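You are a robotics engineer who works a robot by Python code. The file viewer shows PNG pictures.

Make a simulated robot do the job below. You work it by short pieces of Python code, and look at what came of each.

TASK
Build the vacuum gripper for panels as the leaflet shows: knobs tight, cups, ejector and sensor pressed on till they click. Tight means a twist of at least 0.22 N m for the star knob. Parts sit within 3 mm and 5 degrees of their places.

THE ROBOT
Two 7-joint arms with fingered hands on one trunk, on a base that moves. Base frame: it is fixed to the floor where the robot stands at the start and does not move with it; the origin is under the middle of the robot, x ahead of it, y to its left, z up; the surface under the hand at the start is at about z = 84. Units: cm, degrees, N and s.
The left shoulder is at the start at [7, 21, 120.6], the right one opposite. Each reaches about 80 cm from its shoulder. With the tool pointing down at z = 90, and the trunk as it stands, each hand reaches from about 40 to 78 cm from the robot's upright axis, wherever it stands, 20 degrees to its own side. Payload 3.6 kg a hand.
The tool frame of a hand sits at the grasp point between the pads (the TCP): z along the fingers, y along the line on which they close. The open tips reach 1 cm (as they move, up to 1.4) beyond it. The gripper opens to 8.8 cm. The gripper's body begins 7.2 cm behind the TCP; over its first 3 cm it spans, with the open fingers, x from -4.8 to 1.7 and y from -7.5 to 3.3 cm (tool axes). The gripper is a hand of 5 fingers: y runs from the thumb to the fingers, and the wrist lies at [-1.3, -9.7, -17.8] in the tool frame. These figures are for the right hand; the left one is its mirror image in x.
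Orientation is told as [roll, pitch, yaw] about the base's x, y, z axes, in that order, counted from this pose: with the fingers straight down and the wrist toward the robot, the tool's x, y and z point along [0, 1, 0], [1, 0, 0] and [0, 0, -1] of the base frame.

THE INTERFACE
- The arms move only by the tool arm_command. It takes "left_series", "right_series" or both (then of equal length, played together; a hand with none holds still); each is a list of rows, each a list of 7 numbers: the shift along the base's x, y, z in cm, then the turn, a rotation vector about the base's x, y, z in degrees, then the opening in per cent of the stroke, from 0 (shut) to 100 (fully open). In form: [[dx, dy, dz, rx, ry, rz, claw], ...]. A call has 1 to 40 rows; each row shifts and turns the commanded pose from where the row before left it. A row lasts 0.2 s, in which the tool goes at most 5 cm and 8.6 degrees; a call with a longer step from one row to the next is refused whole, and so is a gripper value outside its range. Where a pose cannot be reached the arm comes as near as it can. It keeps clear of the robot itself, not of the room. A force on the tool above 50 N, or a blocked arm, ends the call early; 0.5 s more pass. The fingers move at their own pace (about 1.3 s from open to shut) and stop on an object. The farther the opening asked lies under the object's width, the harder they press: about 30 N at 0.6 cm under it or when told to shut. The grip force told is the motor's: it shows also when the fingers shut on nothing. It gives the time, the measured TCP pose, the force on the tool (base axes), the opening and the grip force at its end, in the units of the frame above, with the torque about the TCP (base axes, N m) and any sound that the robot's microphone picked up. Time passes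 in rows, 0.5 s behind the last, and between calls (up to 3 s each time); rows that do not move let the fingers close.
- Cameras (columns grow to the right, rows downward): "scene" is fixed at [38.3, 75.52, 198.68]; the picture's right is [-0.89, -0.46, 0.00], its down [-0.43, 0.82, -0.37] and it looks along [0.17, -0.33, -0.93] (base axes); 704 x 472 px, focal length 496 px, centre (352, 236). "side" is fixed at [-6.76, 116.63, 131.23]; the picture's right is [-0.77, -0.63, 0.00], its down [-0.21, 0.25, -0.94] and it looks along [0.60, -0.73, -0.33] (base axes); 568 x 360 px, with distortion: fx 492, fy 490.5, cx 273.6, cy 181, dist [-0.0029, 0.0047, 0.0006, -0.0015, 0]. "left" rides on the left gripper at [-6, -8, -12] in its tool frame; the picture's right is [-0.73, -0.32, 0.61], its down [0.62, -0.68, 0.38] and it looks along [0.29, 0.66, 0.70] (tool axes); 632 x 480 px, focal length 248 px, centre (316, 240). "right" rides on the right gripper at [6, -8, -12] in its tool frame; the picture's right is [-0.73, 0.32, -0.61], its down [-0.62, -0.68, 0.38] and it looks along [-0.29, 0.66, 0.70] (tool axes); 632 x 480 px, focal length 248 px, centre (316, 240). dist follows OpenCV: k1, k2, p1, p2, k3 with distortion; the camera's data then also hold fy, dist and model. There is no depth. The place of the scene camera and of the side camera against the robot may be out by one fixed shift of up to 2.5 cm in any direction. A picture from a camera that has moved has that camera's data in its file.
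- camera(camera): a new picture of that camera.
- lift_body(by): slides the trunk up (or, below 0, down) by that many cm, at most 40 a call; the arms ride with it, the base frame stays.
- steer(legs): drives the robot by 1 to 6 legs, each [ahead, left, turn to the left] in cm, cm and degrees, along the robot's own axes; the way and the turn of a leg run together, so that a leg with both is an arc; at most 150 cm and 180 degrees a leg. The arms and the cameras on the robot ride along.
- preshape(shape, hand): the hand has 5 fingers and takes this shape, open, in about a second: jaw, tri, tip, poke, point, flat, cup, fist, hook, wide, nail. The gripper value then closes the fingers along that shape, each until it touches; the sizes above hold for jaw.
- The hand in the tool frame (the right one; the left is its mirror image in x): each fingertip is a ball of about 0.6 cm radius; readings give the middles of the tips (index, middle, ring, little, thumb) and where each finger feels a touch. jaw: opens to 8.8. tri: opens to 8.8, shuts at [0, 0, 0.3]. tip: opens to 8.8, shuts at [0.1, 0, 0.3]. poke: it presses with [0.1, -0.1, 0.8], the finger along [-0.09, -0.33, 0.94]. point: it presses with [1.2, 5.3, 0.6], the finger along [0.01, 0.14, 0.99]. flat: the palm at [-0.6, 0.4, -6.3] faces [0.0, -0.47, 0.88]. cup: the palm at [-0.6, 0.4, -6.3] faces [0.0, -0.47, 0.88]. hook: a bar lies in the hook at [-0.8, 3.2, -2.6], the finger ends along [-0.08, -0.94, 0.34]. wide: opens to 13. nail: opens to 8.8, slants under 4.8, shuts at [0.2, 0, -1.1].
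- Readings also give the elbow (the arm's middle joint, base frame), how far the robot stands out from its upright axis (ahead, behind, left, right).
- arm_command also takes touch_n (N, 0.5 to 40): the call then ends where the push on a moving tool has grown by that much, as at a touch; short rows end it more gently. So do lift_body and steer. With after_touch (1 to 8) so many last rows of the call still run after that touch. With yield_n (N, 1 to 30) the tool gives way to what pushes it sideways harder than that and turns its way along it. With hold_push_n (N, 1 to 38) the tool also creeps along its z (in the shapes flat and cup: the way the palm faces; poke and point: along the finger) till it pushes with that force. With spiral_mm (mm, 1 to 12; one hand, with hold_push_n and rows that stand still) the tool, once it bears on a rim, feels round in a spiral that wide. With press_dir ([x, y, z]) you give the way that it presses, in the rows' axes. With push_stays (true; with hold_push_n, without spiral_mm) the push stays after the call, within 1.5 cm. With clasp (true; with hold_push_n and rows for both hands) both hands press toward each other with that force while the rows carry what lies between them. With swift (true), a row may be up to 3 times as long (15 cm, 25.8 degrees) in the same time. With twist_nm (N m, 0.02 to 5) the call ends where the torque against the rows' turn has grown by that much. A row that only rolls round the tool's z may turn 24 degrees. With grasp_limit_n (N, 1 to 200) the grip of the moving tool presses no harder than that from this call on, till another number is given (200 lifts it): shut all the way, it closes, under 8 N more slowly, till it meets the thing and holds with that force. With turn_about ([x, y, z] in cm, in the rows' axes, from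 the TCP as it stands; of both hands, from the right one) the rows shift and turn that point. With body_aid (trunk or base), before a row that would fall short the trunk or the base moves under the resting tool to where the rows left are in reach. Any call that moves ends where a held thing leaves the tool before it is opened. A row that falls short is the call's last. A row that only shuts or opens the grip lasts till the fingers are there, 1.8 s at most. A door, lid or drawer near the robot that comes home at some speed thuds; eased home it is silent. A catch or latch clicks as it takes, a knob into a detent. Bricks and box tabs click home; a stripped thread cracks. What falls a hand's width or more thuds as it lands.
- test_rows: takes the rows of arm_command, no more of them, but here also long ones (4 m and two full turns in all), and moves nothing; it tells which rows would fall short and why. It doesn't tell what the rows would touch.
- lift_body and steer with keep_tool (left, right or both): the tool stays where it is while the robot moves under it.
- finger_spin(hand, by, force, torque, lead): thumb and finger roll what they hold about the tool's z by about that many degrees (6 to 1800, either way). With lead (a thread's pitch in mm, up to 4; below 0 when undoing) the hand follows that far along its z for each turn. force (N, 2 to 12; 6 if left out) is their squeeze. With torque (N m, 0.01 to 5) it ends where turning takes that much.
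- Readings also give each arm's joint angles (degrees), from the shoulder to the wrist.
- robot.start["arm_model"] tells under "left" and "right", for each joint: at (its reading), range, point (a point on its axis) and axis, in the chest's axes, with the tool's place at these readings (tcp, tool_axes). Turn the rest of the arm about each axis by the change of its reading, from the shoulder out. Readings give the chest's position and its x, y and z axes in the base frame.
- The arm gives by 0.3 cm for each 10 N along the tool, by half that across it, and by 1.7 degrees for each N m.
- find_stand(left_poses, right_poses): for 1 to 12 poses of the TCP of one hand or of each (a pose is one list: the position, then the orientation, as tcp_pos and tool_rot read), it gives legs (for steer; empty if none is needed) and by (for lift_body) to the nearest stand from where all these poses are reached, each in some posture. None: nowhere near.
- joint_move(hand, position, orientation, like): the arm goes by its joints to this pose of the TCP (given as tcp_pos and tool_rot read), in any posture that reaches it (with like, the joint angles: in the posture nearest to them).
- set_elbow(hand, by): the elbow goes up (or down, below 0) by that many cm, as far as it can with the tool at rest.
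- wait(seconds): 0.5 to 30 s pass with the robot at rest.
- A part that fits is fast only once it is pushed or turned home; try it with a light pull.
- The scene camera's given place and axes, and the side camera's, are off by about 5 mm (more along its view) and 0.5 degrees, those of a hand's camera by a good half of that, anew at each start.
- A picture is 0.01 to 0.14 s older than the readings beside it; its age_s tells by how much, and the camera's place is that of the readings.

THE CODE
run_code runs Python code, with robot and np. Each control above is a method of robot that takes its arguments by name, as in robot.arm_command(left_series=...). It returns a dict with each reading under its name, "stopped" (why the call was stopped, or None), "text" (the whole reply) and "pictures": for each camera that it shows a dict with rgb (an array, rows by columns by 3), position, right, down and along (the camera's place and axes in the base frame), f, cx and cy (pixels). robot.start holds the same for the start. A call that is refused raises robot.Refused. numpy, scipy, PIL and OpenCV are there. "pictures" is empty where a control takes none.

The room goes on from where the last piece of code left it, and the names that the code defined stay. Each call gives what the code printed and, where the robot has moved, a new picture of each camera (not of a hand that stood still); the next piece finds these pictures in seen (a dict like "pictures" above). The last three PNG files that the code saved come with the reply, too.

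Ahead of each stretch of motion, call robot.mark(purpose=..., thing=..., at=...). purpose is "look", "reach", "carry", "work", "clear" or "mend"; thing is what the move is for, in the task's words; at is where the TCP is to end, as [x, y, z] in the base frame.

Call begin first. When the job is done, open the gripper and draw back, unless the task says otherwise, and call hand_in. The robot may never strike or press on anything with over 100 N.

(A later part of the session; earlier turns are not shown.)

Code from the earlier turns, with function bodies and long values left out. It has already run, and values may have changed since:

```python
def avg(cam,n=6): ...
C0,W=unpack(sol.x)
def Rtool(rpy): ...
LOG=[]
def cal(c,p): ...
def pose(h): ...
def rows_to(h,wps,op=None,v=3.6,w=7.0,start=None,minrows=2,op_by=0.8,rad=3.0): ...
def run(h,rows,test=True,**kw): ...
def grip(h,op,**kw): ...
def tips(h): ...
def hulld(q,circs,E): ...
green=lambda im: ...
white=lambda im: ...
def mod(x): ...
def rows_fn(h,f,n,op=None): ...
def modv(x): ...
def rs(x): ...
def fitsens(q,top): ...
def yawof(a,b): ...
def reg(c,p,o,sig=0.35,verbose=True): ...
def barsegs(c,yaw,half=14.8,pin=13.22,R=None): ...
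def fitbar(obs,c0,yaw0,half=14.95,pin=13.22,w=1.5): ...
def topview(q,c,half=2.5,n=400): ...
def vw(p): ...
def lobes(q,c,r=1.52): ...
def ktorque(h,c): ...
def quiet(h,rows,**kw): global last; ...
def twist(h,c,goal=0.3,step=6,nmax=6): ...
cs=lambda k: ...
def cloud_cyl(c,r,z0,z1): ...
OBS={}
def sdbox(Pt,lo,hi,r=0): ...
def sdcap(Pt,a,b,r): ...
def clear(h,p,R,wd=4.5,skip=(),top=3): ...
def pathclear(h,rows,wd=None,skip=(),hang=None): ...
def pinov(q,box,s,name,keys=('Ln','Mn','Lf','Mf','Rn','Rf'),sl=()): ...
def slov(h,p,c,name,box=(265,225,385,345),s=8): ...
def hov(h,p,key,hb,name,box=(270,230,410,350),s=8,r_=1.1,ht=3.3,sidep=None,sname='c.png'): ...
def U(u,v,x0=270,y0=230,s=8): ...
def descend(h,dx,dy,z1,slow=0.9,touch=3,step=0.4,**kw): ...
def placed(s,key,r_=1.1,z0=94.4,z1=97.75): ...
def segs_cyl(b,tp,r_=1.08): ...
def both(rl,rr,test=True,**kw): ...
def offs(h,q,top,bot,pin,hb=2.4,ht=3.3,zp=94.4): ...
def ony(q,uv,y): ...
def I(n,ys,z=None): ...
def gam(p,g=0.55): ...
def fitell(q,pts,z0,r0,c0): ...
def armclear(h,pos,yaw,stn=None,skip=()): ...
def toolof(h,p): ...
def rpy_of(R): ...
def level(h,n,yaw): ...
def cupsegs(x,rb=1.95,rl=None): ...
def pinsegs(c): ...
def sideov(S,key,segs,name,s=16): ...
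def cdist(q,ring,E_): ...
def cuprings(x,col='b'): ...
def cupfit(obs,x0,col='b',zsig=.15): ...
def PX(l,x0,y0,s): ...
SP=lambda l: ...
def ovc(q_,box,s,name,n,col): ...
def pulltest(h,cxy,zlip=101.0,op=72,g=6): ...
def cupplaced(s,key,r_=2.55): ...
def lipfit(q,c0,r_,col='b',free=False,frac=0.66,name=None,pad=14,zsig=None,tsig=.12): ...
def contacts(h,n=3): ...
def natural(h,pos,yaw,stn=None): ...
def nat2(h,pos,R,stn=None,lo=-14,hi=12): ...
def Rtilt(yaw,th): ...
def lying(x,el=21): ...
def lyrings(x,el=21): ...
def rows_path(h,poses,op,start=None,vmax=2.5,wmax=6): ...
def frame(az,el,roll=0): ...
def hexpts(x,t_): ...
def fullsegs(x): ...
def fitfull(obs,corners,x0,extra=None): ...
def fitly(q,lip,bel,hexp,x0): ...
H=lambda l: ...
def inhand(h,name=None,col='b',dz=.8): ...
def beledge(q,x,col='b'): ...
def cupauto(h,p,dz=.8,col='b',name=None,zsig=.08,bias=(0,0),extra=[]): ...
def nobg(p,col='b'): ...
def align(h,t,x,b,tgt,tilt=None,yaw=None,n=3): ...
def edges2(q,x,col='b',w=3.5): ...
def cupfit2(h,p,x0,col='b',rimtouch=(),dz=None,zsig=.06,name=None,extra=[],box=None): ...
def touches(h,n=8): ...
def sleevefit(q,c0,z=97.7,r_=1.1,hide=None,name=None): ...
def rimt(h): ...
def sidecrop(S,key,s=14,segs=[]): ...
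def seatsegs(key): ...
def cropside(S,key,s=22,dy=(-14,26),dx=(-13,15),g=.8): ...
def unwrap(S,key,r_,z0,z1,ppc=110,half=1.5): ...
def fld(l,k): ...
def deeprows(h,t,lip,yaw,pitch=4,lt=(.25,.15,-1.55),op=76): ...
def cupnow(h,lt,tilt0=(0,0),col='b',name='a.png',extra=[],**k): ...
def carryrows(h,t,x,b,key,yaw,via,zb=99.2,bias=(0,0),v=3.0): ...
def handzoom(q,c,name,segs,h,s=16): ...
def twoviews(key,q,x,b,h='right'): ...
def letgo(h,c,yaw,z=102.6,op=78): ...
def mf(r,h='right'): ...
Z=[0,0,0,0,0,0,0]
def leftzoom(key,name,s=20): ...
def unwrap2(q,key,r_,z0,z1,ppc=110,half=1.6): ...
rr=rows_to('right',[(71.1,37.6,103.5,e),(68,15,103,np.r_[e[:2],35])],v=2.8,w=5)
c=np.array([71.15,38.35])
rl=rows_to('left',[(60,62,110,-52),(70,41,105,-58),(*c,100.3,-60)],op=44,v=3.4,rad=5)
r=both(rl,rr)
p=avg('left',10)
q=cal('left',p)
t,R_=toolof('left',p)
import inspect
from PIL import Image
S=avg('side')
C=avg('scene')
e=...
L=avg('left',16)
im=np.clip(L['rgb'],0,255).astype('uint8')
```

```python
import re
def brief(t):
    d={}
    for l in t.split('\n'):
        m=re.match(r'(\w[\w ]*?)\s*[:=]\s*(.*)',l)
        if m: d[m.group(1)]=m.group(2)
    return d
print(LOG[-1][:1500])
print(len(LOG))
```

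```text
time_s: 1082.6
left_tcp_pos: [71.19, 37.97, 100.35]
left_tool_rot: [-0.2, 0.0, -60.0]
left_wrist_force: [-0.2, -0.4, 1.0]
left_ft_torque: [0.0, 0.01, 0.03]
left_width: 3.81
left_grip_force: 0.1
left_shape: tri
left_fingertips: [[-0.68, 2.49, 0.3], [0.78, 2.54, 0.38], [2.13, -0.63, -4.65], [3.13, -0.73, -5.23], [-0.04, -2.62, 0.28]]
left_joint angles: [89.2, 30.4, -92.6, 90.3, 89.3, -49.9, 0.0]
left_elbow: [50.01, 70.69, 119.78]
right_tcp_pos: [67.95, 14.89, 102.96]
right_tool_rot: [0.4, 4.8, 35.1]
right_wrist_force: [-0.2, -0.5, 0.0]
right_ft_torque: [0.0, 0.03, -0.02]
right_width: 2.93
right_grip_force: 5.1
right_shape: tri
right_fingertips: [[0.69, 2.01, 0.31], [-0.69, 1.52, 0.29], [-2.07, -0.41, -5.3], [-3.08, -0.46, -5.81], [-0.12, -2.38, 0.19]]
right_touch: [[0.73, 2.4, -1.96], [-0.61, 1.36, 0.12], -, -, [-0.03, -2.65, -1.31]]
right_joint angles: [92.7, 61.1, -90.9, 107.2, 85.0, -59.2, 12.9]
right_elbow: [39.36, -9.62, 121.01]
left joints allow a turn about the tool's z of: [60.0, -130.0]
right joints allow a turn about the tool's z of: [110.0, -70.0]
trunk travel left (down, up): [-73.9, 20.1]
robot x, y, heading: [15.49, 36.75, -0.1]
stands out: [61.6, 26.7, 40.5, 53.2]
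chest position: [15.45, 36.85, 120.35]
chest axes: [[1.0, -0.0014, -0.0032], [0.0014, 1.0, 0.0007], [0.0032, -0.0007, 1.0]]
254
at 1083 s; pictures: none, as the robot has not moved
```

```python
for i,t in enumerate(LOG):
    d=brief(t)
    if float(d.get('time_s',0))<420: continue
    other=[l[:60] for l in t.split('\n') if not l.startswith(('time_s','left','right','trunk travel','robot x','stands out','chest '))]
    prev=brief(LOG[i-1])
    hs=[h for h in('left','right') if d.get(h+'_tcp_pos')!=prev.get(h+'_tcp_pos') or d.get(h+'_width')!=prev.get(h+'_width')]
    def mv(h):
        a=np.array(eval(d[h+'_tcp_pos'])); b=np.array(eval(prev[h+'_tcp_pos'])); return np.abs(a-b).max()+abs(float(d[h+'_width'])-float(prev[h+'_width']))
    h=max(('left','right'),key=mv)
    print(i,d['time_s'],h[0],d[h+'_tcp_pos'],eval(d[h+'_tool_rot'])[2],'Fz',eval(d[h+'_wrist_force'])[2],'w',d[h+'_width'],'g',d[h+'_grip_force'],other)
```

```text
, 100.2] -31.7 Fz 0.0 w 3.92 g 5.9 []
140 808.4 l [72.99, 72.14, 100.22] -31.7 Fz -0.9 w 3.91 g 6.4 ['stopped in row 4 (left hand): the force on the tool changed ']
141 810.2 l [73.04, 72.24, 100.15] -31.7 Fz 0.5 w 6.54 g 0.0 []
142 815.8 l [72.26, 23.34, 87.68] -30.0 Fz 0.0 w 6.36 g 0.0 []
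143 817.2 l [72.39, 23.48, 87.71] -30.0 Fz -0.4 w 4.7 g 7.7 []
144 819.5 l [72.25, 23.49, 87.33] -30.0 Fz -1.4 w 4.63 g 7.8 []
145 824.9 l [49.42, 69.05, 105.66] -68.1 Fz -0.5 w 2.03 g 0.1 ['heard: thud', 'stopped in row 25 (left hand): the held thing left the tool;']
146 831.3 l [61.41, 62.17, 106.3] -88.1 Fz -0.2 w 7.11 g 0.0 []
147 832.2 l [61.42, 62.15, 106.28] -88.1 Fz -0.2 w 8.23 g 0.1 []
148 834.6 l [47.84, 87.55, 106.38] -87.8 Fz -0.6 w 8.75 g 0.1 []
149 836.8 l [48.03, 87.4, 94.05] -120.1 Fz 0.1 w 7.25 g 0.2 []
150 840.7 l [48.22, 87.11, 86.33] -129.8 Fz 0.4 w 6.42 g 0.0 []
151 842.5 l [48.23, 87.08, 86.08] -129.8 Fz 1.0 w 3.29 g 4.3 []
152 850.4 l [52.63, 88.18, 86.27] -0.1 Fz 0.9 w 0.0 g 2.6 ['stopped in row 25 (left hand): the held thing left the tool;']
153 853.2 l [52.7, 94.27, 94.19] 0.1 Fz 0.7 w 0.0 g 6.2 []
154 854.1 l [52.69, 94.25, 94.18] 0.1 Fz 0.0 w 8.18 g 0.0 []
155 859.4 l [53.39, 91.98, 86.01] -19.6 Fz -1.0 w 6.58 g 0.1 []
156 861.4 l [53.36, 91.98, 85.99] -19.6 Fz 0.8 w 3.63 g 7.8 []
157 863.1 l [53.22, 91.97, 87.88] -24.0 Fz 0.2 w 3.01 g 8.1 []
158 865.6 l [53.23, 90.01, 87.3] -47.9 Fz 0.4 w 3.09 g 3.8 []
159 868.5 l [53.27, 89.95, 85.31] -47.8 Fz 0.9 w 3.08 g 4.5 []
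160 871.9 l [53.28, 89.92, 85.36] -47.8 Fz 2.9 w 6.55 g 0.1 []
161 873.6 l [53.24, 89.48, 86.62] -49.8 Fz -0.1 w 6.43 g 0.0 []
162 875.6 l [53.37, 89.41, 86.71] -49.8 Fz -0.2 w 3.98 g 5.6 []
163 876.7 l [53.34, 89.4, 87.87] -49.7 Fz -0.7 w 3.97 g 6.2 []
164 880.1 l [46.76, 73.91, 102.1] -80.4 Fz 0.2 w 3.95 g 6.2 []
165 881.1 l [46.66, 74.17, 101.77] -80.5 Fz -0.6 w 3.95 g 6.0 []
166 883.1 l [46.57, 74.47, 100.77] -80.5 Fz -0.4 w 3.14 g 5.7 []
167 884.6 l [47.09, 74.42, 100.53] -80.4 Fz -0.4 w 3.13 g 5.9 []
168 885.6 l [47.04, 74.54, 100.0] -80.2 Fz 1.0 w 3.07 g 6.1 []
169 887.0 l [46.96, 74.5, 99.44] -80.2 Fz -0.7 w 3.07 g 6.1 []
170 890.7 l [46.95, 74.49, 99.45] -80.2 Fz -0.4 w 6.68 g 0.0 []
171 892.8 l [46.86, 74.15, 102.69] -80.2 Fz 0.3 w 6.68 g 0.1 []
172 896.1 l [46.85, 74.14, 102.71] -80.2 Fz -0.6 w 0.0 g 11.8 []
173 899.2 l [46.7, 73.94, 101.68] -80.2 Fz 1.0 w 0.0 g 11.8 ['stopped in row 11 (left hand): the force on the tool changed']
174 901.4 l [46.75, 73.94, 101.66] -80.2 Fz 1.7 w 0.0 g 12.0 ['stopped in row 9 (left hand): the force on the tool changed ']
175 904.7 l [46.79, 74.07, 100.42] -80.2 Fz 0.4 w 6.35 g 0.1 []
176 906.3 l [46.79, 74.06, 100.39] -80.2 Fz -0.1 w 3.85 g 6.0 []
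177 907.5 l [46.86, 74.1, 100.81] -80.2 Fz -0.5 w 2.96 g 6.4 []
178 908.9 l [46.91, 74.08, 100.83] -80.2 Fz -0.9 w 2.96 g 6.0 []
179 910.5 l [46.97, 74.45, 100.12] -80.4 Fz -0.5 w 3.01 g 6.5 []
180 912.5 l [47.03, 74.45, 99.77] -80.3 Fz -1.8 w 3.01 g 5.6 ['stopped in row 6 (left hand): the force on the tool changed ']
181 913.7 l [46.92, 74.57, 99.51] -80.3 Fz 0.7 w 3.01 g 5.9 []
182 914.7 l [47.03, 74.52, 99.22] -80.3 Fz 1.0 w 3.02 g 5.4 []
183 918.2 l [47.0, 74.53, 99.2] -80.3 Fz 0.6 w 6.74 g 0.1 []
184 920.2 l [46.63, 74.04, 102.5] -80.4 Fz -0.6 w 6.74 g 0.0 []
185 923.5 l [46.62, 74.03, 102.51] -80.4 Fz 0.1 w 0.0 g 11.2 []
186 926.5 l [46.84, 73.9, 101.83] -80.3 Fz 1.6 w 0.0 g 11.2 ['stopped in row 13 (left hand): the force on the tool changed']
187 929.1 r [59.61, 25.2, 100.97] 25.5 Fz -0.1 w 6.96 g 0.0 []
188 929.7 r [59.61, 25.21, 100.98] 25.5 Fz 0.0 w 6.96 g 0.0 []
189 931.9 l [46.75, 74.16, 102.39] -80.2 Fz 0.4 w 6.91 g 0.0 []
190 934.0 l [47.1, 74.46, 99.1] -80.4 Fz -1.1 w 6.91 g 0.1 []
191 936.1 l [46.93, 74.34, 99.21] -80.4 Fz -0.4 w 3.16 g 2.7 []
192 937.5 l [47.02, 74.39, 99.53] -80.4 Fz -0.1 w 2.93 g 5.1 []
193 939.6 l [47.0, 74.42, 105.7] -68.5 Fz -0.1 w 3.0 g 5.8 []
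194 941.4 l [47.17, 74.5, 100.16] -68.5 Fz -1.0 w 3.0 g 5.9 []
195 942.5 l [46.91, 74.4, 99.91] -68.5 Fz 0.0 w 3.0 g 5.7 []
196 944.7 l [46.98, 74.38, 99.08] -68.3 Fz 2.9 w 2.99 g 5.6 []
197 946.0 l [47.0, 74.44, 98.55] -68.3 Fz 3.3 w 2.63 g 5.7 []
198 950.2 l [46.96, 74.47, 98.57] -68.4 Fz -0.5 w 6.95 g 0.0 []
199 952.5 l [46.9, 74.03, 102.35] -68.3 Fz -0.9 w 6.95 g 0.0 []
200 955.8 l [46.9, 74.03, 102.37] -68.3 Fz -0.1 w 0.02 g 12.6 []
201 958.5 l [46.84, 74.02, 101.77] -68.1 Fz 1.7 w 0.02 g 12.5 ['stopped in row 11 (left hand): the force on the tool changed']
202 960.4 l [49.98, 77.01, 109.88] -58.5 Fz -0.3 w 6.46 g 0.0 []
203 966.2 r [66.68, -0.31, 100.88] 25.1 Fz 0.3 w 6.96 g 0.1 []
204 970.0 r [86.61, 12.06, 89.73] 8.1 Fz -0.1 w 6.96 g 0.1 []
205 972.3 r [86.41, 11.91, 85.46] 7.8 Fz 0.2 w 6.96 g 0.0 []
206 975.2 r [86.41, 11.9, 85.45] 7.8 Fz 0.4 w 2.78 g 6.0 []
207 976.5 r [86.38, 11.87, 86.8] 7.8 Fz -0.8 w 2.77 g 6.1 []
208 980.5 r [71.43, 38.17, 100.74] 60.0 Fz -0.8 w 2.73 g 6.0 []
209 981.6 r [71.22, 37.72, 100.25] 59.8 Fz -0.7 w 2.68 g 6.3 []
210 983.7 r [71.36, 37.73, 99.2] 60.0 Fz -1.1 w 2.73 g 5.8 []
211 984.8 r [71.43, 37.62, 99.17] 60.0 Fz 2.4 w 2.65 g 6.1 []
212 987.8 r [71.37, 37.81, 99.04] 60.0 Fz 0.8 w 6.85 g 0.0 []
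213 989.9 r [71.09, 38.13, 102.54] 60.3 Fz 0.0 w 6.85 g 0.0 []
214 993.1 r [71.09, 38.15, 102.53] 60.3 Fz 0.5 w 0.0 g 11.7 []
215 996.1 r [71.08, 38.29, 101.75] 59.8 Fz 2.2 w 0.0 g 12.1 ['stopped in row 12 (right hand): the force on the tool change']
216 999.1 r [44.75, 39.87, 100.21] 108.2 Fz 0.1 w 3.88 g 0.1 []
217 1001.0 r [44.75, 39.73, 96.76] 108.2 Fz 0.1 w 3.88 g 0.1 []
218 1003.1 r [44.74, 39.75, 96.76] 108.2 Fz 0.4 w 1.41 g 8.5 []
219 1004.4 r [44.83, 39.8, 97.1] 108.2 Fz -0.4 w 1.36 g 8.3 []
220 1006.3 r [44.79, 39.79, 96.62] 108.2 Fz 3.9 w 1.37 g 11.7 []
221 1007.6 r [44.76, 39.87, 96.46] 108.2 Fz 9.6 w 1.37 g 12.2 []
222 1009.8 r [44.96, 39.8, 96.98] 108.2 Fz -0.7 w 1.44 g 12.6 []
223 1011.0 r [44.81, 39.9, 96.71] 108.2 Fz 0.9 w 1.41 g 8.5 []
224 1013.0 r [44.82, 39.9, 96.69] 108.2 Fz -0.1 w 3.79 g 0.1 []
225 1017.4 r [76.16, 3.73, 89.57] 22.0 Fz 0.0 w 6.79 g 0.0 []
226 1019.7 r [75.85, 3.71, 85.68] 21.9 Fz 0.5 w 6.79 g 0.0 []
227 1022.4 r [75.86, 3.71, 85.67] 21.9 Fz -0.8 w 2.96 g 4.2 []
228 1023.6 r [75.78, 3.68, 86.94] 21.9 Fz 0.1 w 3.05 g 6.6 []
229 1029.0 r [45.05, 39.72, 100.48] 109.9 Fz 0.2 w 2.98 g 6.0 []
230 1030.0 r [44.98, 39.54, 100.24] 109.9 Fz 0.3 w 3.02 g 6.0 []
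231 1031.9 r [44.81, 39.45, 99.48] 109.9 Fz 0.6 w 3.02 g 6.7 []
232 1035.1 r [44.83, 39.42, 99.56] 109.9 Fz 0.3 w 6.8 g 0.0 []
233 1037.0 r [44.88, 39.78, 102.51] 110.2 Fz 0.6 w 6.8 g 0.0 []
234 1040.0 r [44.89, 39.77, 102.51] 110.2 Fz 1.0 w 0.02 g 11.8 []
235 1042.6 r [44.7, 39.75, 101.76] 110.2 Fz 1.9 w 0.02 g 12.0 ['heard: snap', 'stopped in row 10 (right hand): the force on the tool change']
236 1046.0 r [44.78, 39.83, 100.29] 110.2 Fz -0.3 w 6.45 g 0.0 []
237 1047.7 r [44.88, 39.82, 100.33] 110.2 Fz 0.7 w 4.05 g 6.2 []
238 1049.1 r [44.86, 39.86, 100.31] 110.2 Fz -0.3 w 3.93 g 6.2 ['stopped in row 4 (right hand): the force on the tool changed']
239 1051.1 r [44.87, 39.83, 100.29] 110.2 Fz 0.3 w 6.64 g 0.1 []
240 1054.4 r [70.87, 38.34, 103.18] 46.7 Fz -0.1 w 6.64 g 0.0 []
241 1056.6 r [70.98, 37.89, 99.41] 46.9 Fz -0.5 w 6.64 g 0.1 []
242 1059.1 r [70.99, 37.86, 99.39] 46.9 Fz -0.5 w 2.99 g 4.5 []
243 1060.4 r [70.9, 38.17, 100.24] 46.9 Fz -0.6 w 2.99 g 4.6 []
244 1062.1 r [70.93, 37.92, 106.09] 69.0 Fz -0.1 w 2.99 g 4.0 []
245 1064.1 r [71.19, 37.89, 100.45] 69.2 Fz -0.5 w 2.96 g 4.0 []
246 1066.2 r [71.23, 37.89, 99.55] 69.1 Fz -0.5 w 2.91 g 3.6 []
247 1067.2 r [71.17, 37.81, 99.4] 69.1 Fz -0.1 w 2.95 g 4.2 []
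248 1070.2 r [71.17, 37.79, 99.39] 69.1 Fz -0.2 w 6.92 g 0.0 []
249 1072.1 r [71.08, 38.14, 102.54] 69.0 Fz -0.4 w 6.93 g 0.0 []
250 1074.1 r [71.06, 37.9, 99.45] 69.2 Fz -1.5 w 6.93 g 0.0 []
251 1076.8 r [71.08, 37.9, 99.44] 69.2 Fz 0.1 w 2.95 g 4.4 []
252 1078.1 r [71.18, 37.82, 100.62] 69.2 Fz -0.5 w 2.94 g 4.1 []
253 1082.6 l [71.19, 37.97, 100.35] -60.0 Fz 1.0 w 3.81 g 0.1 []
at 1083 s; pictures: none, as the robot has not moved
```

```python
for i,t in enumerate(LOG):
    d=brief(t)
    if not 88<=i<=141: continue
    other=[l[:40] for l in t.split('\n') if not l.startswith(('time_s','left','right','trunk travel','robot x','stands out','chest '))]
    prev=brief(LOG[i-1])
    def mv(h):
        a=np.array(eval(d[h+'_tcp_pos'])); b=np.array(eval(prev[h+'_tcp_pos'])); return np.abs(a-b).max()+abs(float(d[h+'_width'])-float(prev[h+'_width']))
    h=max(('left','right'),key=mv)
    print(i,d['time_s'],h[0],d[h+'_tcp_pos'],eval(d[h+'_tool_rot'])[2],'Fz',eval(d[h+'_wrist_force'])[2],'w',d[h+'_width'],'g',d[h+'_grip_force'],other)
```

```text
88 607.0 l [59.96, 73.13, 96.19] -69.8 Fz 0.3 w 2.4 g 13.8 []
89 608.3 r [63.64, 15.27, 93.92] 50.2 Fz 0.9 w 8.09 g 0.1 []
90 609.6 l [59.95, 73.11, 96.13] -79.2 Fz 0.9 w 2.4 g 13.7 []
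91 610.8 l [60.08, 73.17, 96.11] -84.2 Fz -0.1 w 2.33 g 14.0 []
92 612.2 l [60.06, 73.13, 96.11] -89.3 Fz 0.1 w 2.44 g 14.0 []
93 619.4 l [60.03, 73.17, 96.14] -89.1 Fz -0.2 w 4.59 g 0.1 []
94 624.4 l [35.88, 50.16, 86.42] -106.0 Fz -0.3 w 4.44 g 0.1 []
95 629.9 l [35.68, 50.32, 86.55] -106.0 Fz 1.2 w 1.76 g 4.3 []
96 634.5 l [50.84, 56.63, 101.62] -91.8 Fz 0.2 w 1.56 g 4.5 []
97 643.0 l [50.69, 56.72, 96.86] -91.8 Fz 1.3 w 1.74 g 6.3 []
98 647.1 l [50.74, 56.81, 96.67] -91.8 Fz -0.3 w 3.71 g 0.0 []
99 650.9 l [36.29, 57.38, 86.45] -105.3 Fz 0.4 w 4.12 g 0.1 []
100 655.6 l [36.3, 57.39, 86.44] -105.1 Fz 0.8 w 1.49 g 6.0 []
101 660.7 l [73.25, 72.38, 101.79] -35.0 Fz 0.1 w 1.48 g 6.1 []
102 669.5 l [73.06, 71.98, 96.67] -35.0 Fz 1.8 w 1.61 g 5.9 []
103 673.5 l [73.07, 71.92, 96.58] -35.0 Fz 0.5 w 3.79 g 0.1 []
104 678.9 l [40.72, 67.48, 86.5] -44.8 Fz 0.7 w 4.19 g 0.1 []
105 684.0 l [40.86, 67.46, 86.41] -44.8 Fz 0.7 w 1.5 g 4.5 []
106 687.7 l [46.81, 73.95, 101.73] -52.2 Fz 0.3 w 1.38 g 3.4 []
107 696.4 l [46.64, 73.62, 96.87] -52.1 Fz 0.9 w 1.35 g 4.2 []
108 703.0 l [46.64, 73.6, 96.83] -52.1 Fz -0.3 w 3.64 g 0.0 []
109 707.8 l [52.98, 69.15, 110.8] -50.4 Fz -0.3 w 3.64 g 0.0 []
110 710.7 r [63.63, 15.36, 86.43] 50.2 Fz -0.4 w 4.2 g 0.0 []
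111 713.2 r [63.56, 15.55, 86.25] 50.2 Fz 0.4 w 1.48 g 5.4 []
112 718.1 r [44.69, 39.92, 101.83] 99.8 Fz 0.4 w 1.28 g 5.4 []
113 722.2 r [44.71, 39.95, 96.8] 99.8 Fz 0.7 w 1.28 g 5.8 []
114 723.8 r [44.62, 39.77, 96.6] 99.8 Fz 0.8 w 3.5 g 0.0 []
115 727.6 r [72.12, 23.04, 104.53] 25.1 Fz -0.1 w 3.95 g 0.1 []
116 729.8 r [85.48, 18.29, 104.58] 25.2 Fz 0.2 w 3.95 g 0.1 []
117 731.4 l [64.35, 75.1, 106.07] -37.6 Fz -0.4 w 3.64 g 0.0 []
118 734.0 r [90.21, 19.5, 86.26] 20.2 Fz -0.4 w 3.93 g 0.1 []
119 735.8 r [90.32, 19.3, 86.28] 20.2 Fz 0.3 w 1.53 g 4.3 []
120 740.6 r [66.92, 55.52, 101.65] 67.8 Fz 0.2 w 1.52 g 4.4 []
121 744.9 r [67.12, 55.37, 96.68] 67.8 Fz 0.1 w 1.61 g 4.7 []
122 746.5 r [67.15, 55.23, 96.66] 67.8 Fz 0.2 w 3.61 g 0.2 []
123 752.2 r [92.09, -0.16, 86.34] -8.1 Fz 0.4 w 3.84 g 0.0 []
124 754.8 r [92.05, -0.05, 86.38] -8.1 Fz 0.4 w 1.37 g 5.5 []
125 759.9 r [71.07, 38.37, 101.61] 54.9 Fz -0.8 w 1.2 g 6.5 []
126 764.1 r [71.22, 38.34, 96.78] 54.9 Fz 0.0 w 1.24 g 5.8 []
127 765.6 r [71.21, 38.34, 96.77] 54.9 Fz -0.1 w 3.57 g 0.1 []
128 772.1 l [81.8, 22.43, 91.98] -30.1 Fz 0.2 w 6.69 g 0.1 []
129 775.0 l [82.2, 22.58, 86.62] -30.1 Fz -0.6 w 6.47 g 0.1 []
130 776.8 l [82.04, 22.45, 86.67] -30.1 Fz 0.0 w 3.86 g 8.1 []
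131 782.9 l [73.07, 72.07, 101.64] -31.9 Fz 1.2 w 3.43 g 7.7 []
132 786.0 l [72.97, 71.79, 99.77] -31.9 Fz 1.5 w 3.39 g 9.2 []
133 787.8 l [73.11, 71.92, 99.06] -31.9 Fz 1.6 w 2.04 g 6.5 []
134 790.8 l [73.11, 71.92, 99.04] -31.9 Fz 1.5 w 6.09 g 0.0 []
135 792.6 l [73.06, 71.84, 102.52] -31.9 Fz -0.6 w 6.62 g 0.2 []
136 795.6 l [73.05, 71.88, 102.56] -31.9 Fz -0.1 w 0.0 g 12.2 []
137 798.2 l [73.03, 71.75, 101.9] -31.7 Fz 1.8 w 0.0 g 12.2 ['heard: snap', 'stopped in row 10 (left hand): the force']
138 805.1 l [72.94, 72.21, 100.41] -31.7 Fz -0.8 w 6.27 g 0.1 []
139 807.0 l [72.98, 72.11, 100.2] -31.7 Fz 0.0 w 3.92 g 5.9 []
140 808.4 l [72.99, 72.14, 100.22] -31.7 Fz -0.9 w 3.91 g 6.4 ['stopped in row 4 (left hand): the force ']
141 810.2 l [73.04, 72.24, 100.15] -31.7 Fz 0.5 w 6.54 g 0.0 []
at 1083 s; pictures: none, as the robot has not moved
```

```python
robot.mark(purpose='mend',thing='sleeve',at=[71.1,38.3,96.8])
p=pose('left')[0]; d=np.array([71.12,38.28,96.8])-p
rows=[[float(d[0]*a),float(d[1]*a),float(d[2]*c),0,0,0,44] for a,c in zip([.4,.4,.2,0,0,0],[.08,.17,.25,.25,.17,.08])]
r=run('left',rows,touch_n=4)
if not r['stopped']:
    r=grip('left',0,grasp_limit_n=12); tips('left')
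```

```text
t 1084.6 stopped: None
  left [71.03, 38.39, 96.71] [-0.2, 0.0, -60.0] F [0.3, 0.2, -0.3] T [0.0, 0.01, 0.02] w 3.81 g 0.0 q [85.9, 30.5, -94.9, 89.7, 86.9, -45.8, -0.6]
  > left joints allow a turn about the tool's z of: [60.0, -140.0]
t 1087.6 stopped: None
  left [71.07, 38.4, 96.72] [-0.2, 0.0, -60.0] F [0.5, -2.2, -0.5] T [-0.02, -0.04, -0.01] w 1.28 g 11.9 q [85.8, 30.6, -94.9, 89.6, 87.0, -45.8, -0.8]
  > left joints allow a turn about the tool's z of: [60.0, -140.0]
  tips [[-0.8, 1.32, 0.4], [0.84, 1.11, 0.34], [2.13, -0.54, -5.4], [3.11, -0.61, -5.91], [-0.06, -1.35, 0.21]] [('left_touch', [[-0.75, 0.9, 0.38], [0.59, 0.83, 0.33], None, None, [-0.08, -0.99, 0.19]]), ('right_touch', [[0.72, 1.98, -0.58], [-0.57, 1.26, 0.1], None, None, [-0.08, -2.59, -1.32]])]
at 1088 s; pictures: scene, left, side
```

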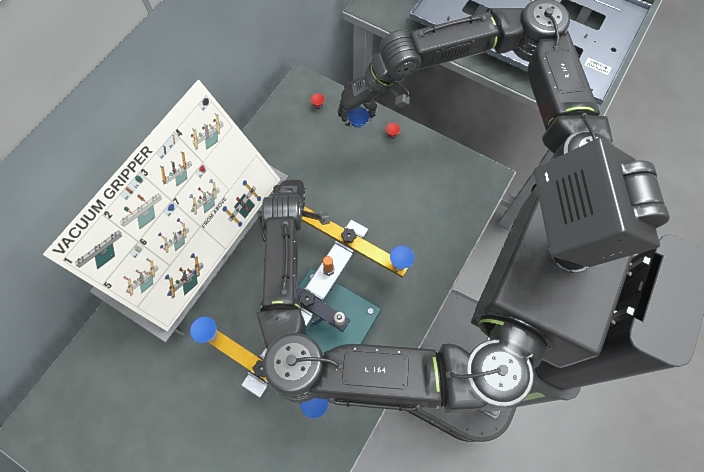

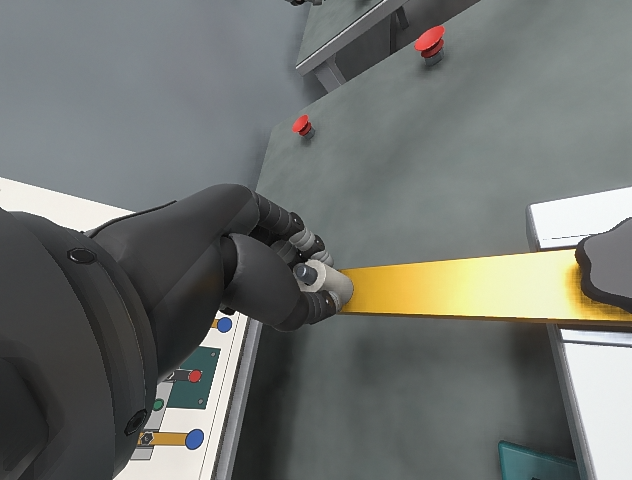

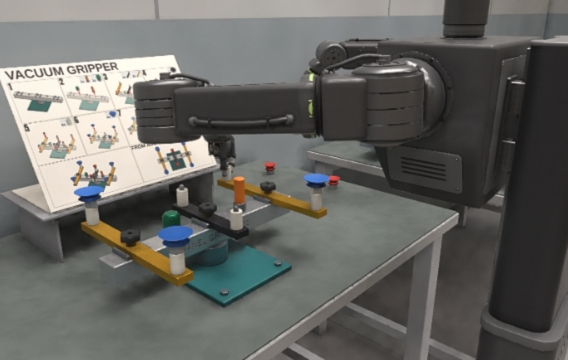

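```python
robot.mark(purpose='work',thing='sleeve',at=[71.1,38.35,96.4])
r=run('left',[[0,-.03,-.1,0,0,0,0]]+[[0,0,-.1,0,0,0,0]]*5+[[0,0,0,0,0,0,0]]*2,test=False,touch_n=11); tips('left'); mf(r,'left')
```

```text
t 1089.4 stopped: None
  left [71.14, 38.26, 96.4] [-0.1, -0.3, -60.0] F [1.0, -0.9, 8.8] T [-0.01, -0.01, 0.01] w 1.43 g 12.1 q [85.5, 30.5, -94.8, 89.4, 86.6, -45.5, -0.8]
  > left joints allow a turn about the tool's z of: [60.0, -140.0]
  tips [[-0.75, 1.19, 0.38], [0.75, 1.13, 0.29], [2.1, -0.4, -5.47], [3.11, -0.61, -5.91], [-0.06, -1.35, 0.21]] [('left_touch', [[-0.71, 0.89, 0.3], [0.53, 0.89, 0.44], None, None, [-0.02, -1.05, 0.2]]), ('right_touch', [[0.75, 1.98, -0.56], [-0.63, 1.35, 0.13], None, None, [-0.01, -2.56, -1.36]])]
    ['left_mean force: [1.68, -0.76, 9.0]']
at 1089 s; pictures: scene, side
```

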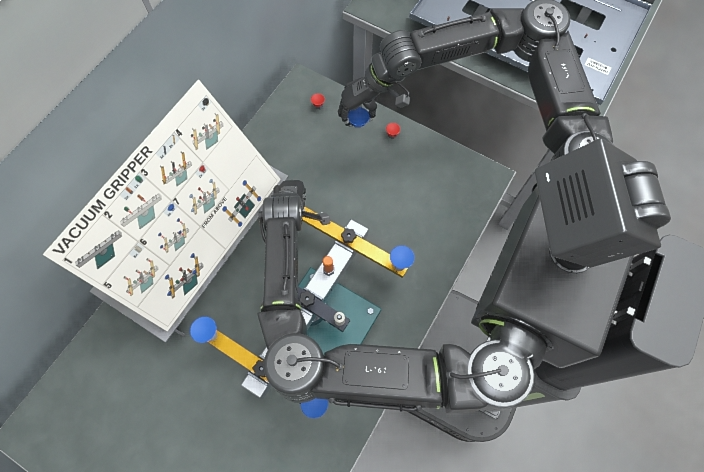

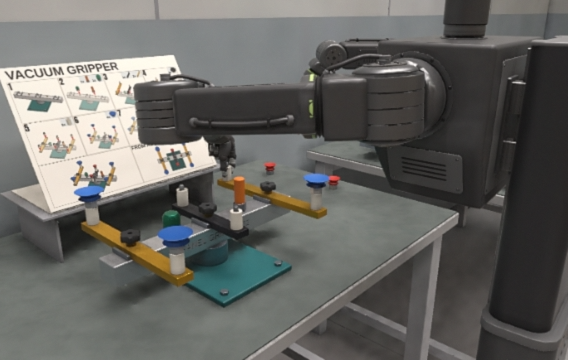

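```python
robot.mark(purpose='clear',thing='sleeve',at=[71.1,38.3,101])
r=run('left',[[0,0,.12,0,0,0,0],[0,0,.12,0,0,0,0],[0,0,0,0,0,0,20],[0,0,0,0,0,0,32],[0,0,0,0,0,0,44],[0,0,0,0,0,0,44]],test=False)
for yw in (-50,-55,-60,-70):
    print(yw,nat2('left',[46.9,74.3,99.2],Rtool([0,8,yw])),nat2('left',[71.1,38.3,99.5],Rtool([0,8,yw])), clear('left',np.array([46.9,74.3,99.2]),Rtool([0,8,yw]),6.8,skip=('Ln',)),clear('left',np.array([71.2,38.5,99.3]),Rtool([0,8,yw]),6.8,skip=('Rf',)))
p=pose('left')[0]
rows=rows_to('left',[(p[0],p[1],105.5),(48,72,106,[0,3,-60]),(46.75,74.05,103.3,[0,4,-60])],op=78,rad=4)
print(len(rows),pathclear('left',rows,skip=('Rf',)),[round(r_[6]) for r_ in rows])
```

```text
t 1091.5 stopped: None
  left [71.16, 38.49, 96.26] [-0.1, 0.0, -60.2] F [0.4, -0.2, 0.2] T [0.0, -0.01, 0.0] w 3.86 g 0.1 q [85.4, 30.5, -94.9, 89.5, 86.6, -45.6, -0.8]
  > left joints allow a turn about the tool's z of: [60.0, -140.0]
-50 (15, array([ 86., 109., -92., 129., 104., -60., -36.]), array([ 15.,  88., 121.])) (32, array([  99.,   25., -107.,   88.,   92.,  -49.,   14.]), array([ 51.,  68., 124.])) [(3.3, 'barL'), (7.0, 'knobL'), (8.6, 'beam')] [(3.7, 'barR'), (4.7, 'leaflet'), (8.9, 'knobR')]
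-55 (16, array([ 86., 108., -92., 127., 106., -62., -41.]), array([ 15.,  88., 121.])) (32, array([ 104.,   23., -115.,   86.,  102.,  -43.,    5.]), array([ 51.,  67., 127.])) [(3.3, 'barL'), (7.1, 'knobL'), (8.8, 'beam')] [(3.7, 'barR'), (4.8, 'leaflet'), (9.3, 'knobR')]
-60 (18, array([ 64., 108., -75., 126., 113., -57., -50.]), array([ 16.,  88., 124.])) (32, array([ 103.,   23., -114.,   85.,  107.,  -44.,   -4.]), array([ 51.,  67., 126.])) [(3.4, 'barL'), (7.3, 'knobL'), (8.8, 'se')] [(3.7, 'barR'), (4.9, 'leaflet'), (9.6, 'knobR')]
-70 (20, array([ 41., 109., -57., 123., 122., -55., -64.]), array([ 18.,  87., 127.])) (33, array([ 102.,   22., -113.,   81.,  115.,  -46.,  -21.]), array([ 51.,  67., 126.])) [(3.5, 'barL'), (7.8, 'knobL'), (8.6, 'se')] [(3.7, 'barR'), (5.3, 'leaflet'), (10.2, 'knobR')]
18 [(1.6, 'Ln'), (1.6, 'barR'), (4.3, 'leaflet'), (5.6, 'ej')] [46, 49, 51, 53, 56, 58, 61, 63, 65, 68, 70, 72, 75, 77, 78, 78, 78, 78]
at 1092 s; pictures: scene, left, side
```

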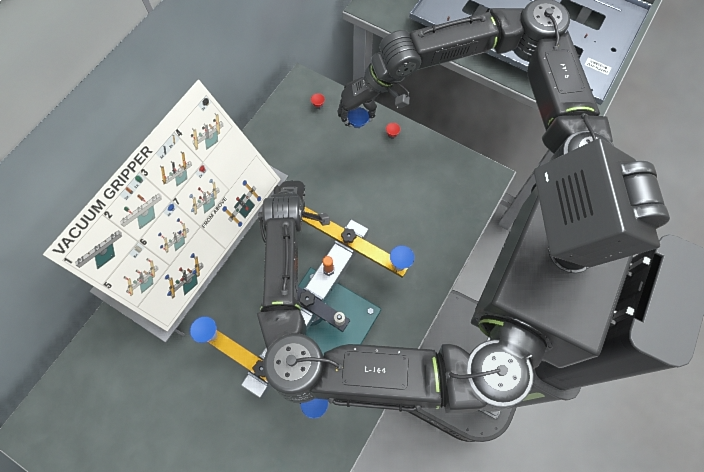

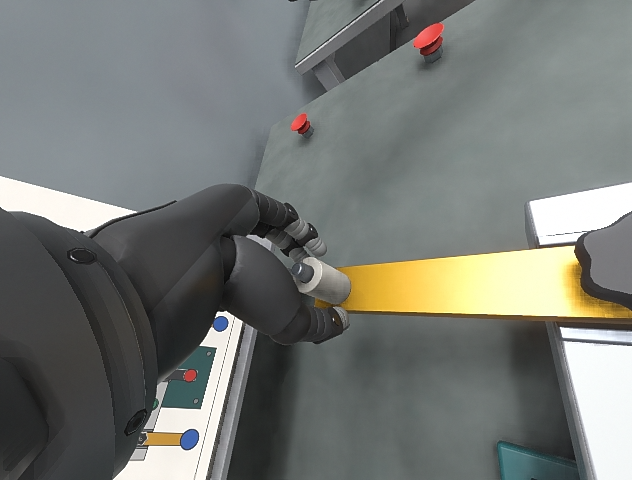

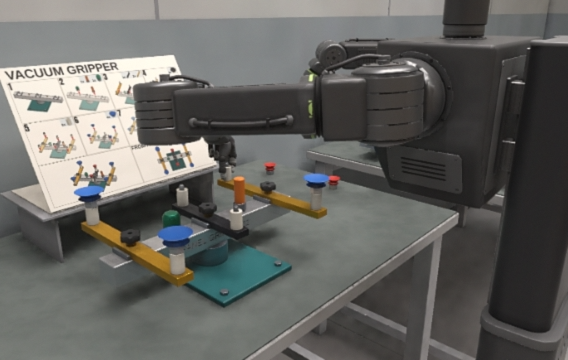

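```python
robot.mark(purpose='reach',thing='blue cup',at=[46.75,74.05,103.3])
rows=rows_to('left',[(p[0],p[1],105.5),(48,72,106,[0,3,-65]),(46.75,74.05,103.3,[0,4,-65])],op=78,rad=4)
r=run('left',rows,touch_n=None) if False else run('left',rows)
t,R_=pose('left')
q,t,x,b=cupnow('left',R_.T@(np.array([46.75,74.05,100.88])-t),dz=100.88-t[2],zsig=.04)
```

```text
t 1096.3 stopped: None
  left [46.8, 73.81, 103.45] [0.1, 4.0, -64.9] F [0.6, 0.2, -0.2] T [-0.01, -0.01, 0.01] w 6.93 g 0.1 q [94.5, 108.0, -90.3, 125.4, 116.0, -71.9, -50.5]
  > left joints allow a turn about the tool's z of: [20.0, -50.0]
  cup: lip in tool [0.09 0.22 2.58] tilt [-1.9  1.7] base [46.86 73.93 97.66] in tool [0.14 0.57 5.71] n 93 0
  t [ 46.65  74.01 103.4 ] lip [ 46.76  74.02 100.81]
at 1096 s; pictures: scene, left, side, a.png
```

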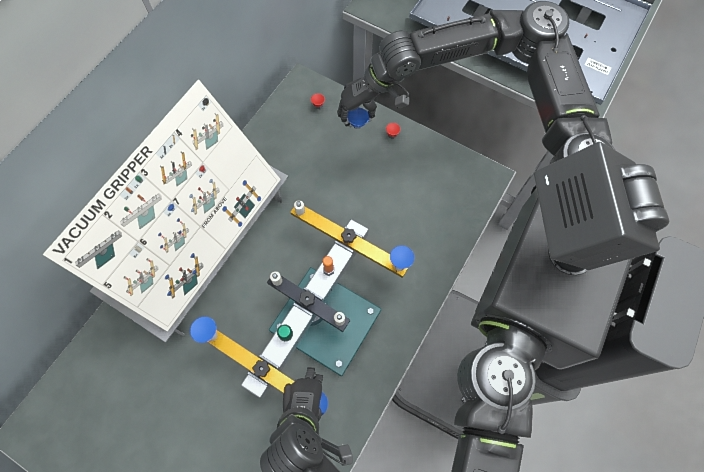

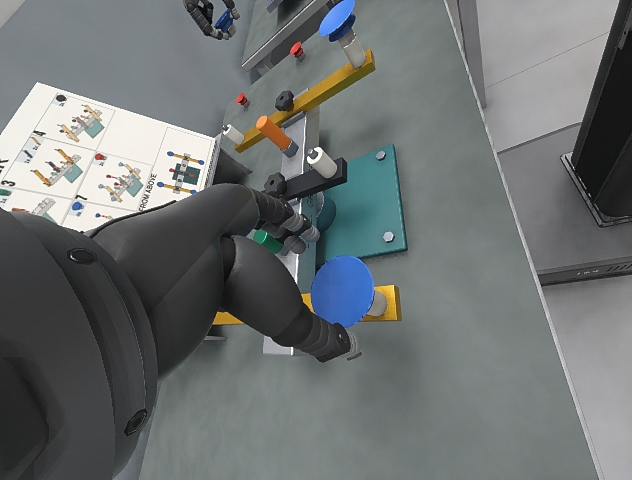

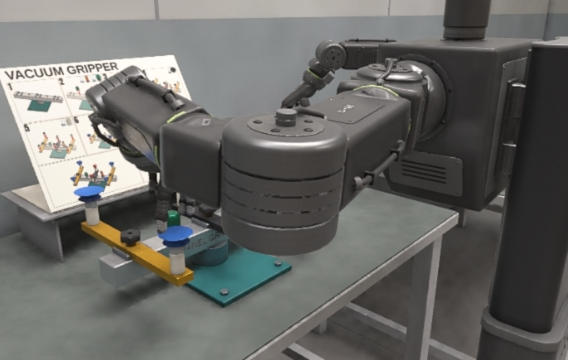

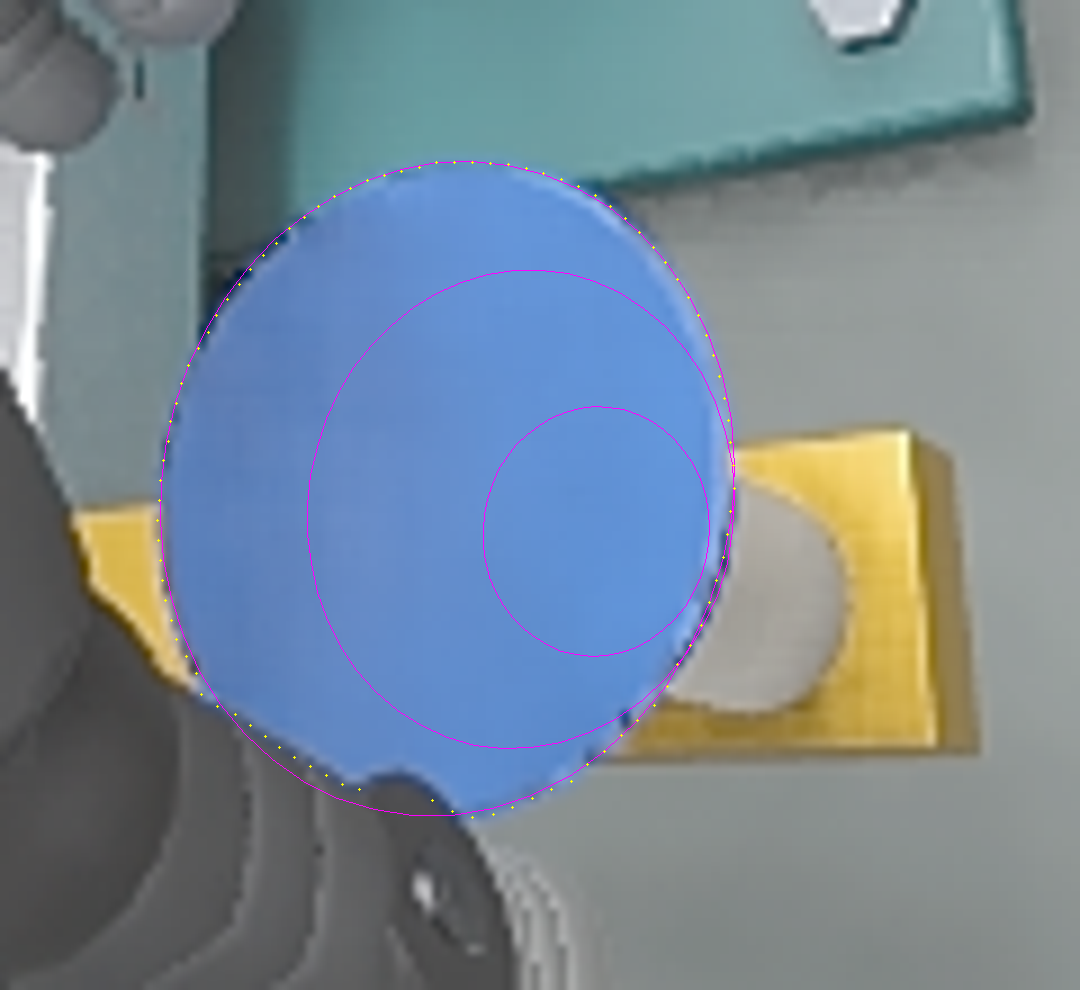

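```python
rows=deeprows('left',t,[46.76,74.02,100.88],-65,pitch=8,lt=(.18,.1,-1.68),op=78)
robot.mark(purpose='reach',thing='blue cup',at=[47,74.3,99.2])
r=run('left',rows,touch_n=4)
if not r['stopped']:
    r=run('left',[Z]*3,test=False,grasp_limit_n=6); tips('left')
    q,t,x,b=cupnow('left',(-.18,.1,-1.68),extra=pinsegs(W['Ln'])[:2])
```

```text
target [46.78 74.4  99.23]
t 1098.7 stopped: None
  left [46.98, 74.31, 99.07] [-0.2, 8.3, -64.8] F [-0.1, 0.2, -0.3] T [0.01, -0.02, -0.02] w 6.93 g 0.1 q [89.9, 105.9, -94.1, 125.4, 109.4, -67.1, -50.2]
  > left joints allow a turn about the tool's z of: [30.0, -50.0]
t 1101.3 stopped: None
  left [47.01, 74.3, 99.07] [-0.2, 8.3, -64.8] F [0.8, 0.5, 0.8] T [0.0, -0.01, 0.01] w 2.81 g 4.4 q [89.9, 105.9, -94.1, 125.4, 109.4, -67.0, -50.2]
  > left joints allow a turn about the tool's z of: [30.0, -50.0]
  tips [[-0.69, 1.98, 0.38], [0.88, 1.54, 0.27], [2.13, -0.64, -5.03], [3.08, -0.64, -5.5], [-0.05, -2.37, 0.35]] [('left_touch', [[-0.79, 2.48, -2.06], [0.54, 1.28, 0.18], None, None, [-0.1, -2.57, -1.31]]), ('right_touch', [[0.9, 2.44, -1.98], [-0.46, 1.39, 0.1], None, None, [0.06, -2.47, -1.4]])]
  cup: lip in tool [-0.27 -0.02 -1.72] tilt [-1.2 -0.6] base [46.68 74.09 97.79] in tool [-0.18  0.43  1.39] n 53 15
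  t [46.76 74.38 99.23] lip [ 46.61  74.06 100.94]
at 1101 s; pictures: scene, left, side, a.png
```

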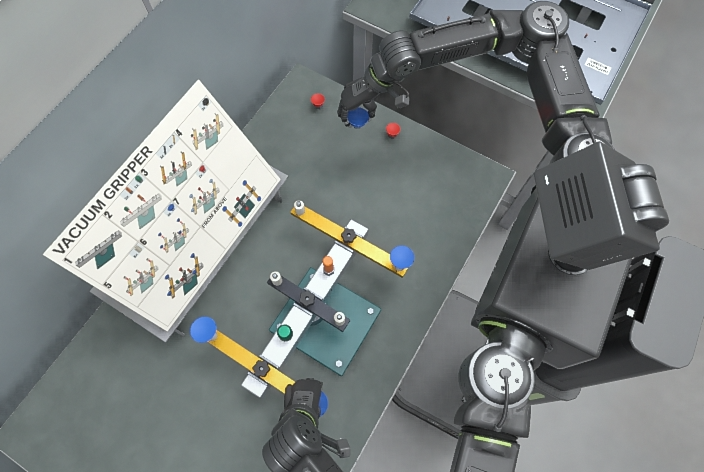

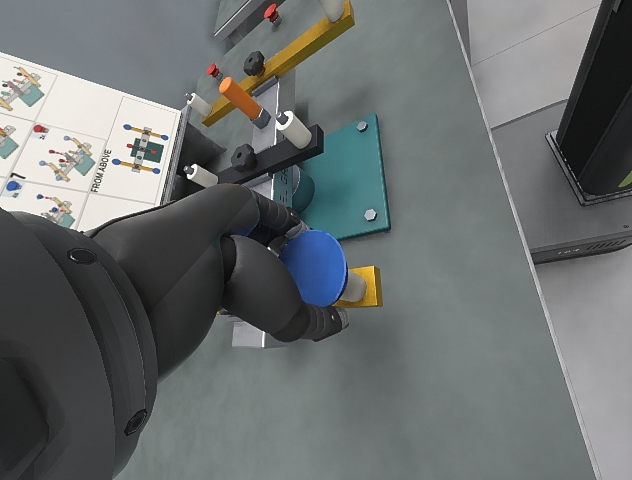

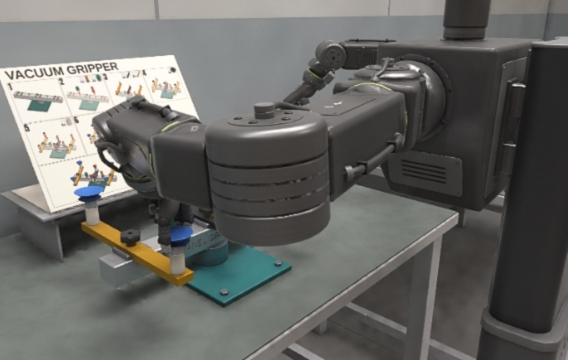

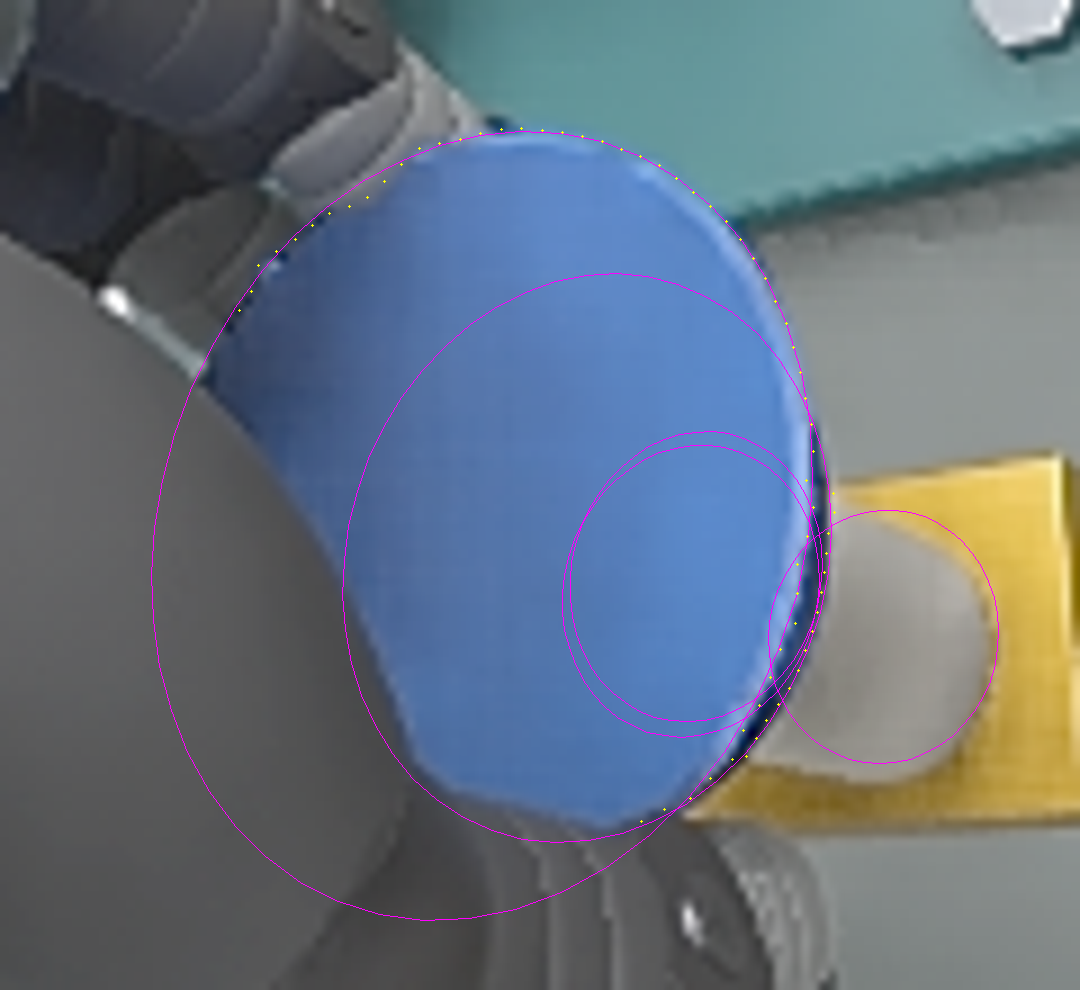

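```python
robot.mark(purpose='carry',thing='blue cup',at=[47,74.3,101])
r=run('left',[[0,0,dz_,0,0,0,0] for dz_ in (.12,.2,.3,.4,.4,.3)],test=False,touch_n=4); tips('left')
q,t,x,b=cupnow('left',(-.25,0,-1.7),extra=pinsegs(W['Ln'])[:2])
```

```text
t 1103.0 stopped: None
  left [46.94, 74.36, 101.0] [-0.2, 8.3, -64.8] F [-0.3, -0.3, 0.3] T [0.02, -0.01, -0.01] w 2.82 g 4.5 q [90.9, 106.0, -91.3, 125.6, 110.9, -70.1, -49.0]
  > left joints allow a turn about the tool's z of: [20.0, -50.0]
  tips [[-0.69, 1.98, 0.38], [0.88, 1.54, 0.27], [2.15, -0.49, -5.2], [3.02, -0.58, -5.71], [0.11, -2.4, 0.16]] [('left_touch', [[-0.86, 2.56, -2.08], [0.47, 1.24, 0.14], None, None, [-0.07, -2.5, -1.4]]), ('right_touch', [[0.69, 2.02, -0.58], [-0.49, 1.2, 0.08], None, None, [0.02, -2.43, -1.3]])]
  cup: lip in tool [-0.25 -0.02 -1.74] tilt [-0.2 -1.3] base [46.59 74.1  99.53] in tool [-0.2   0.38  1.38] n 57 19
  t [ 46.69  74.35 100.95] lip [ 46.58  74.03 102.68]
at 1103 s; pictures: scene, left, side, a.png
```

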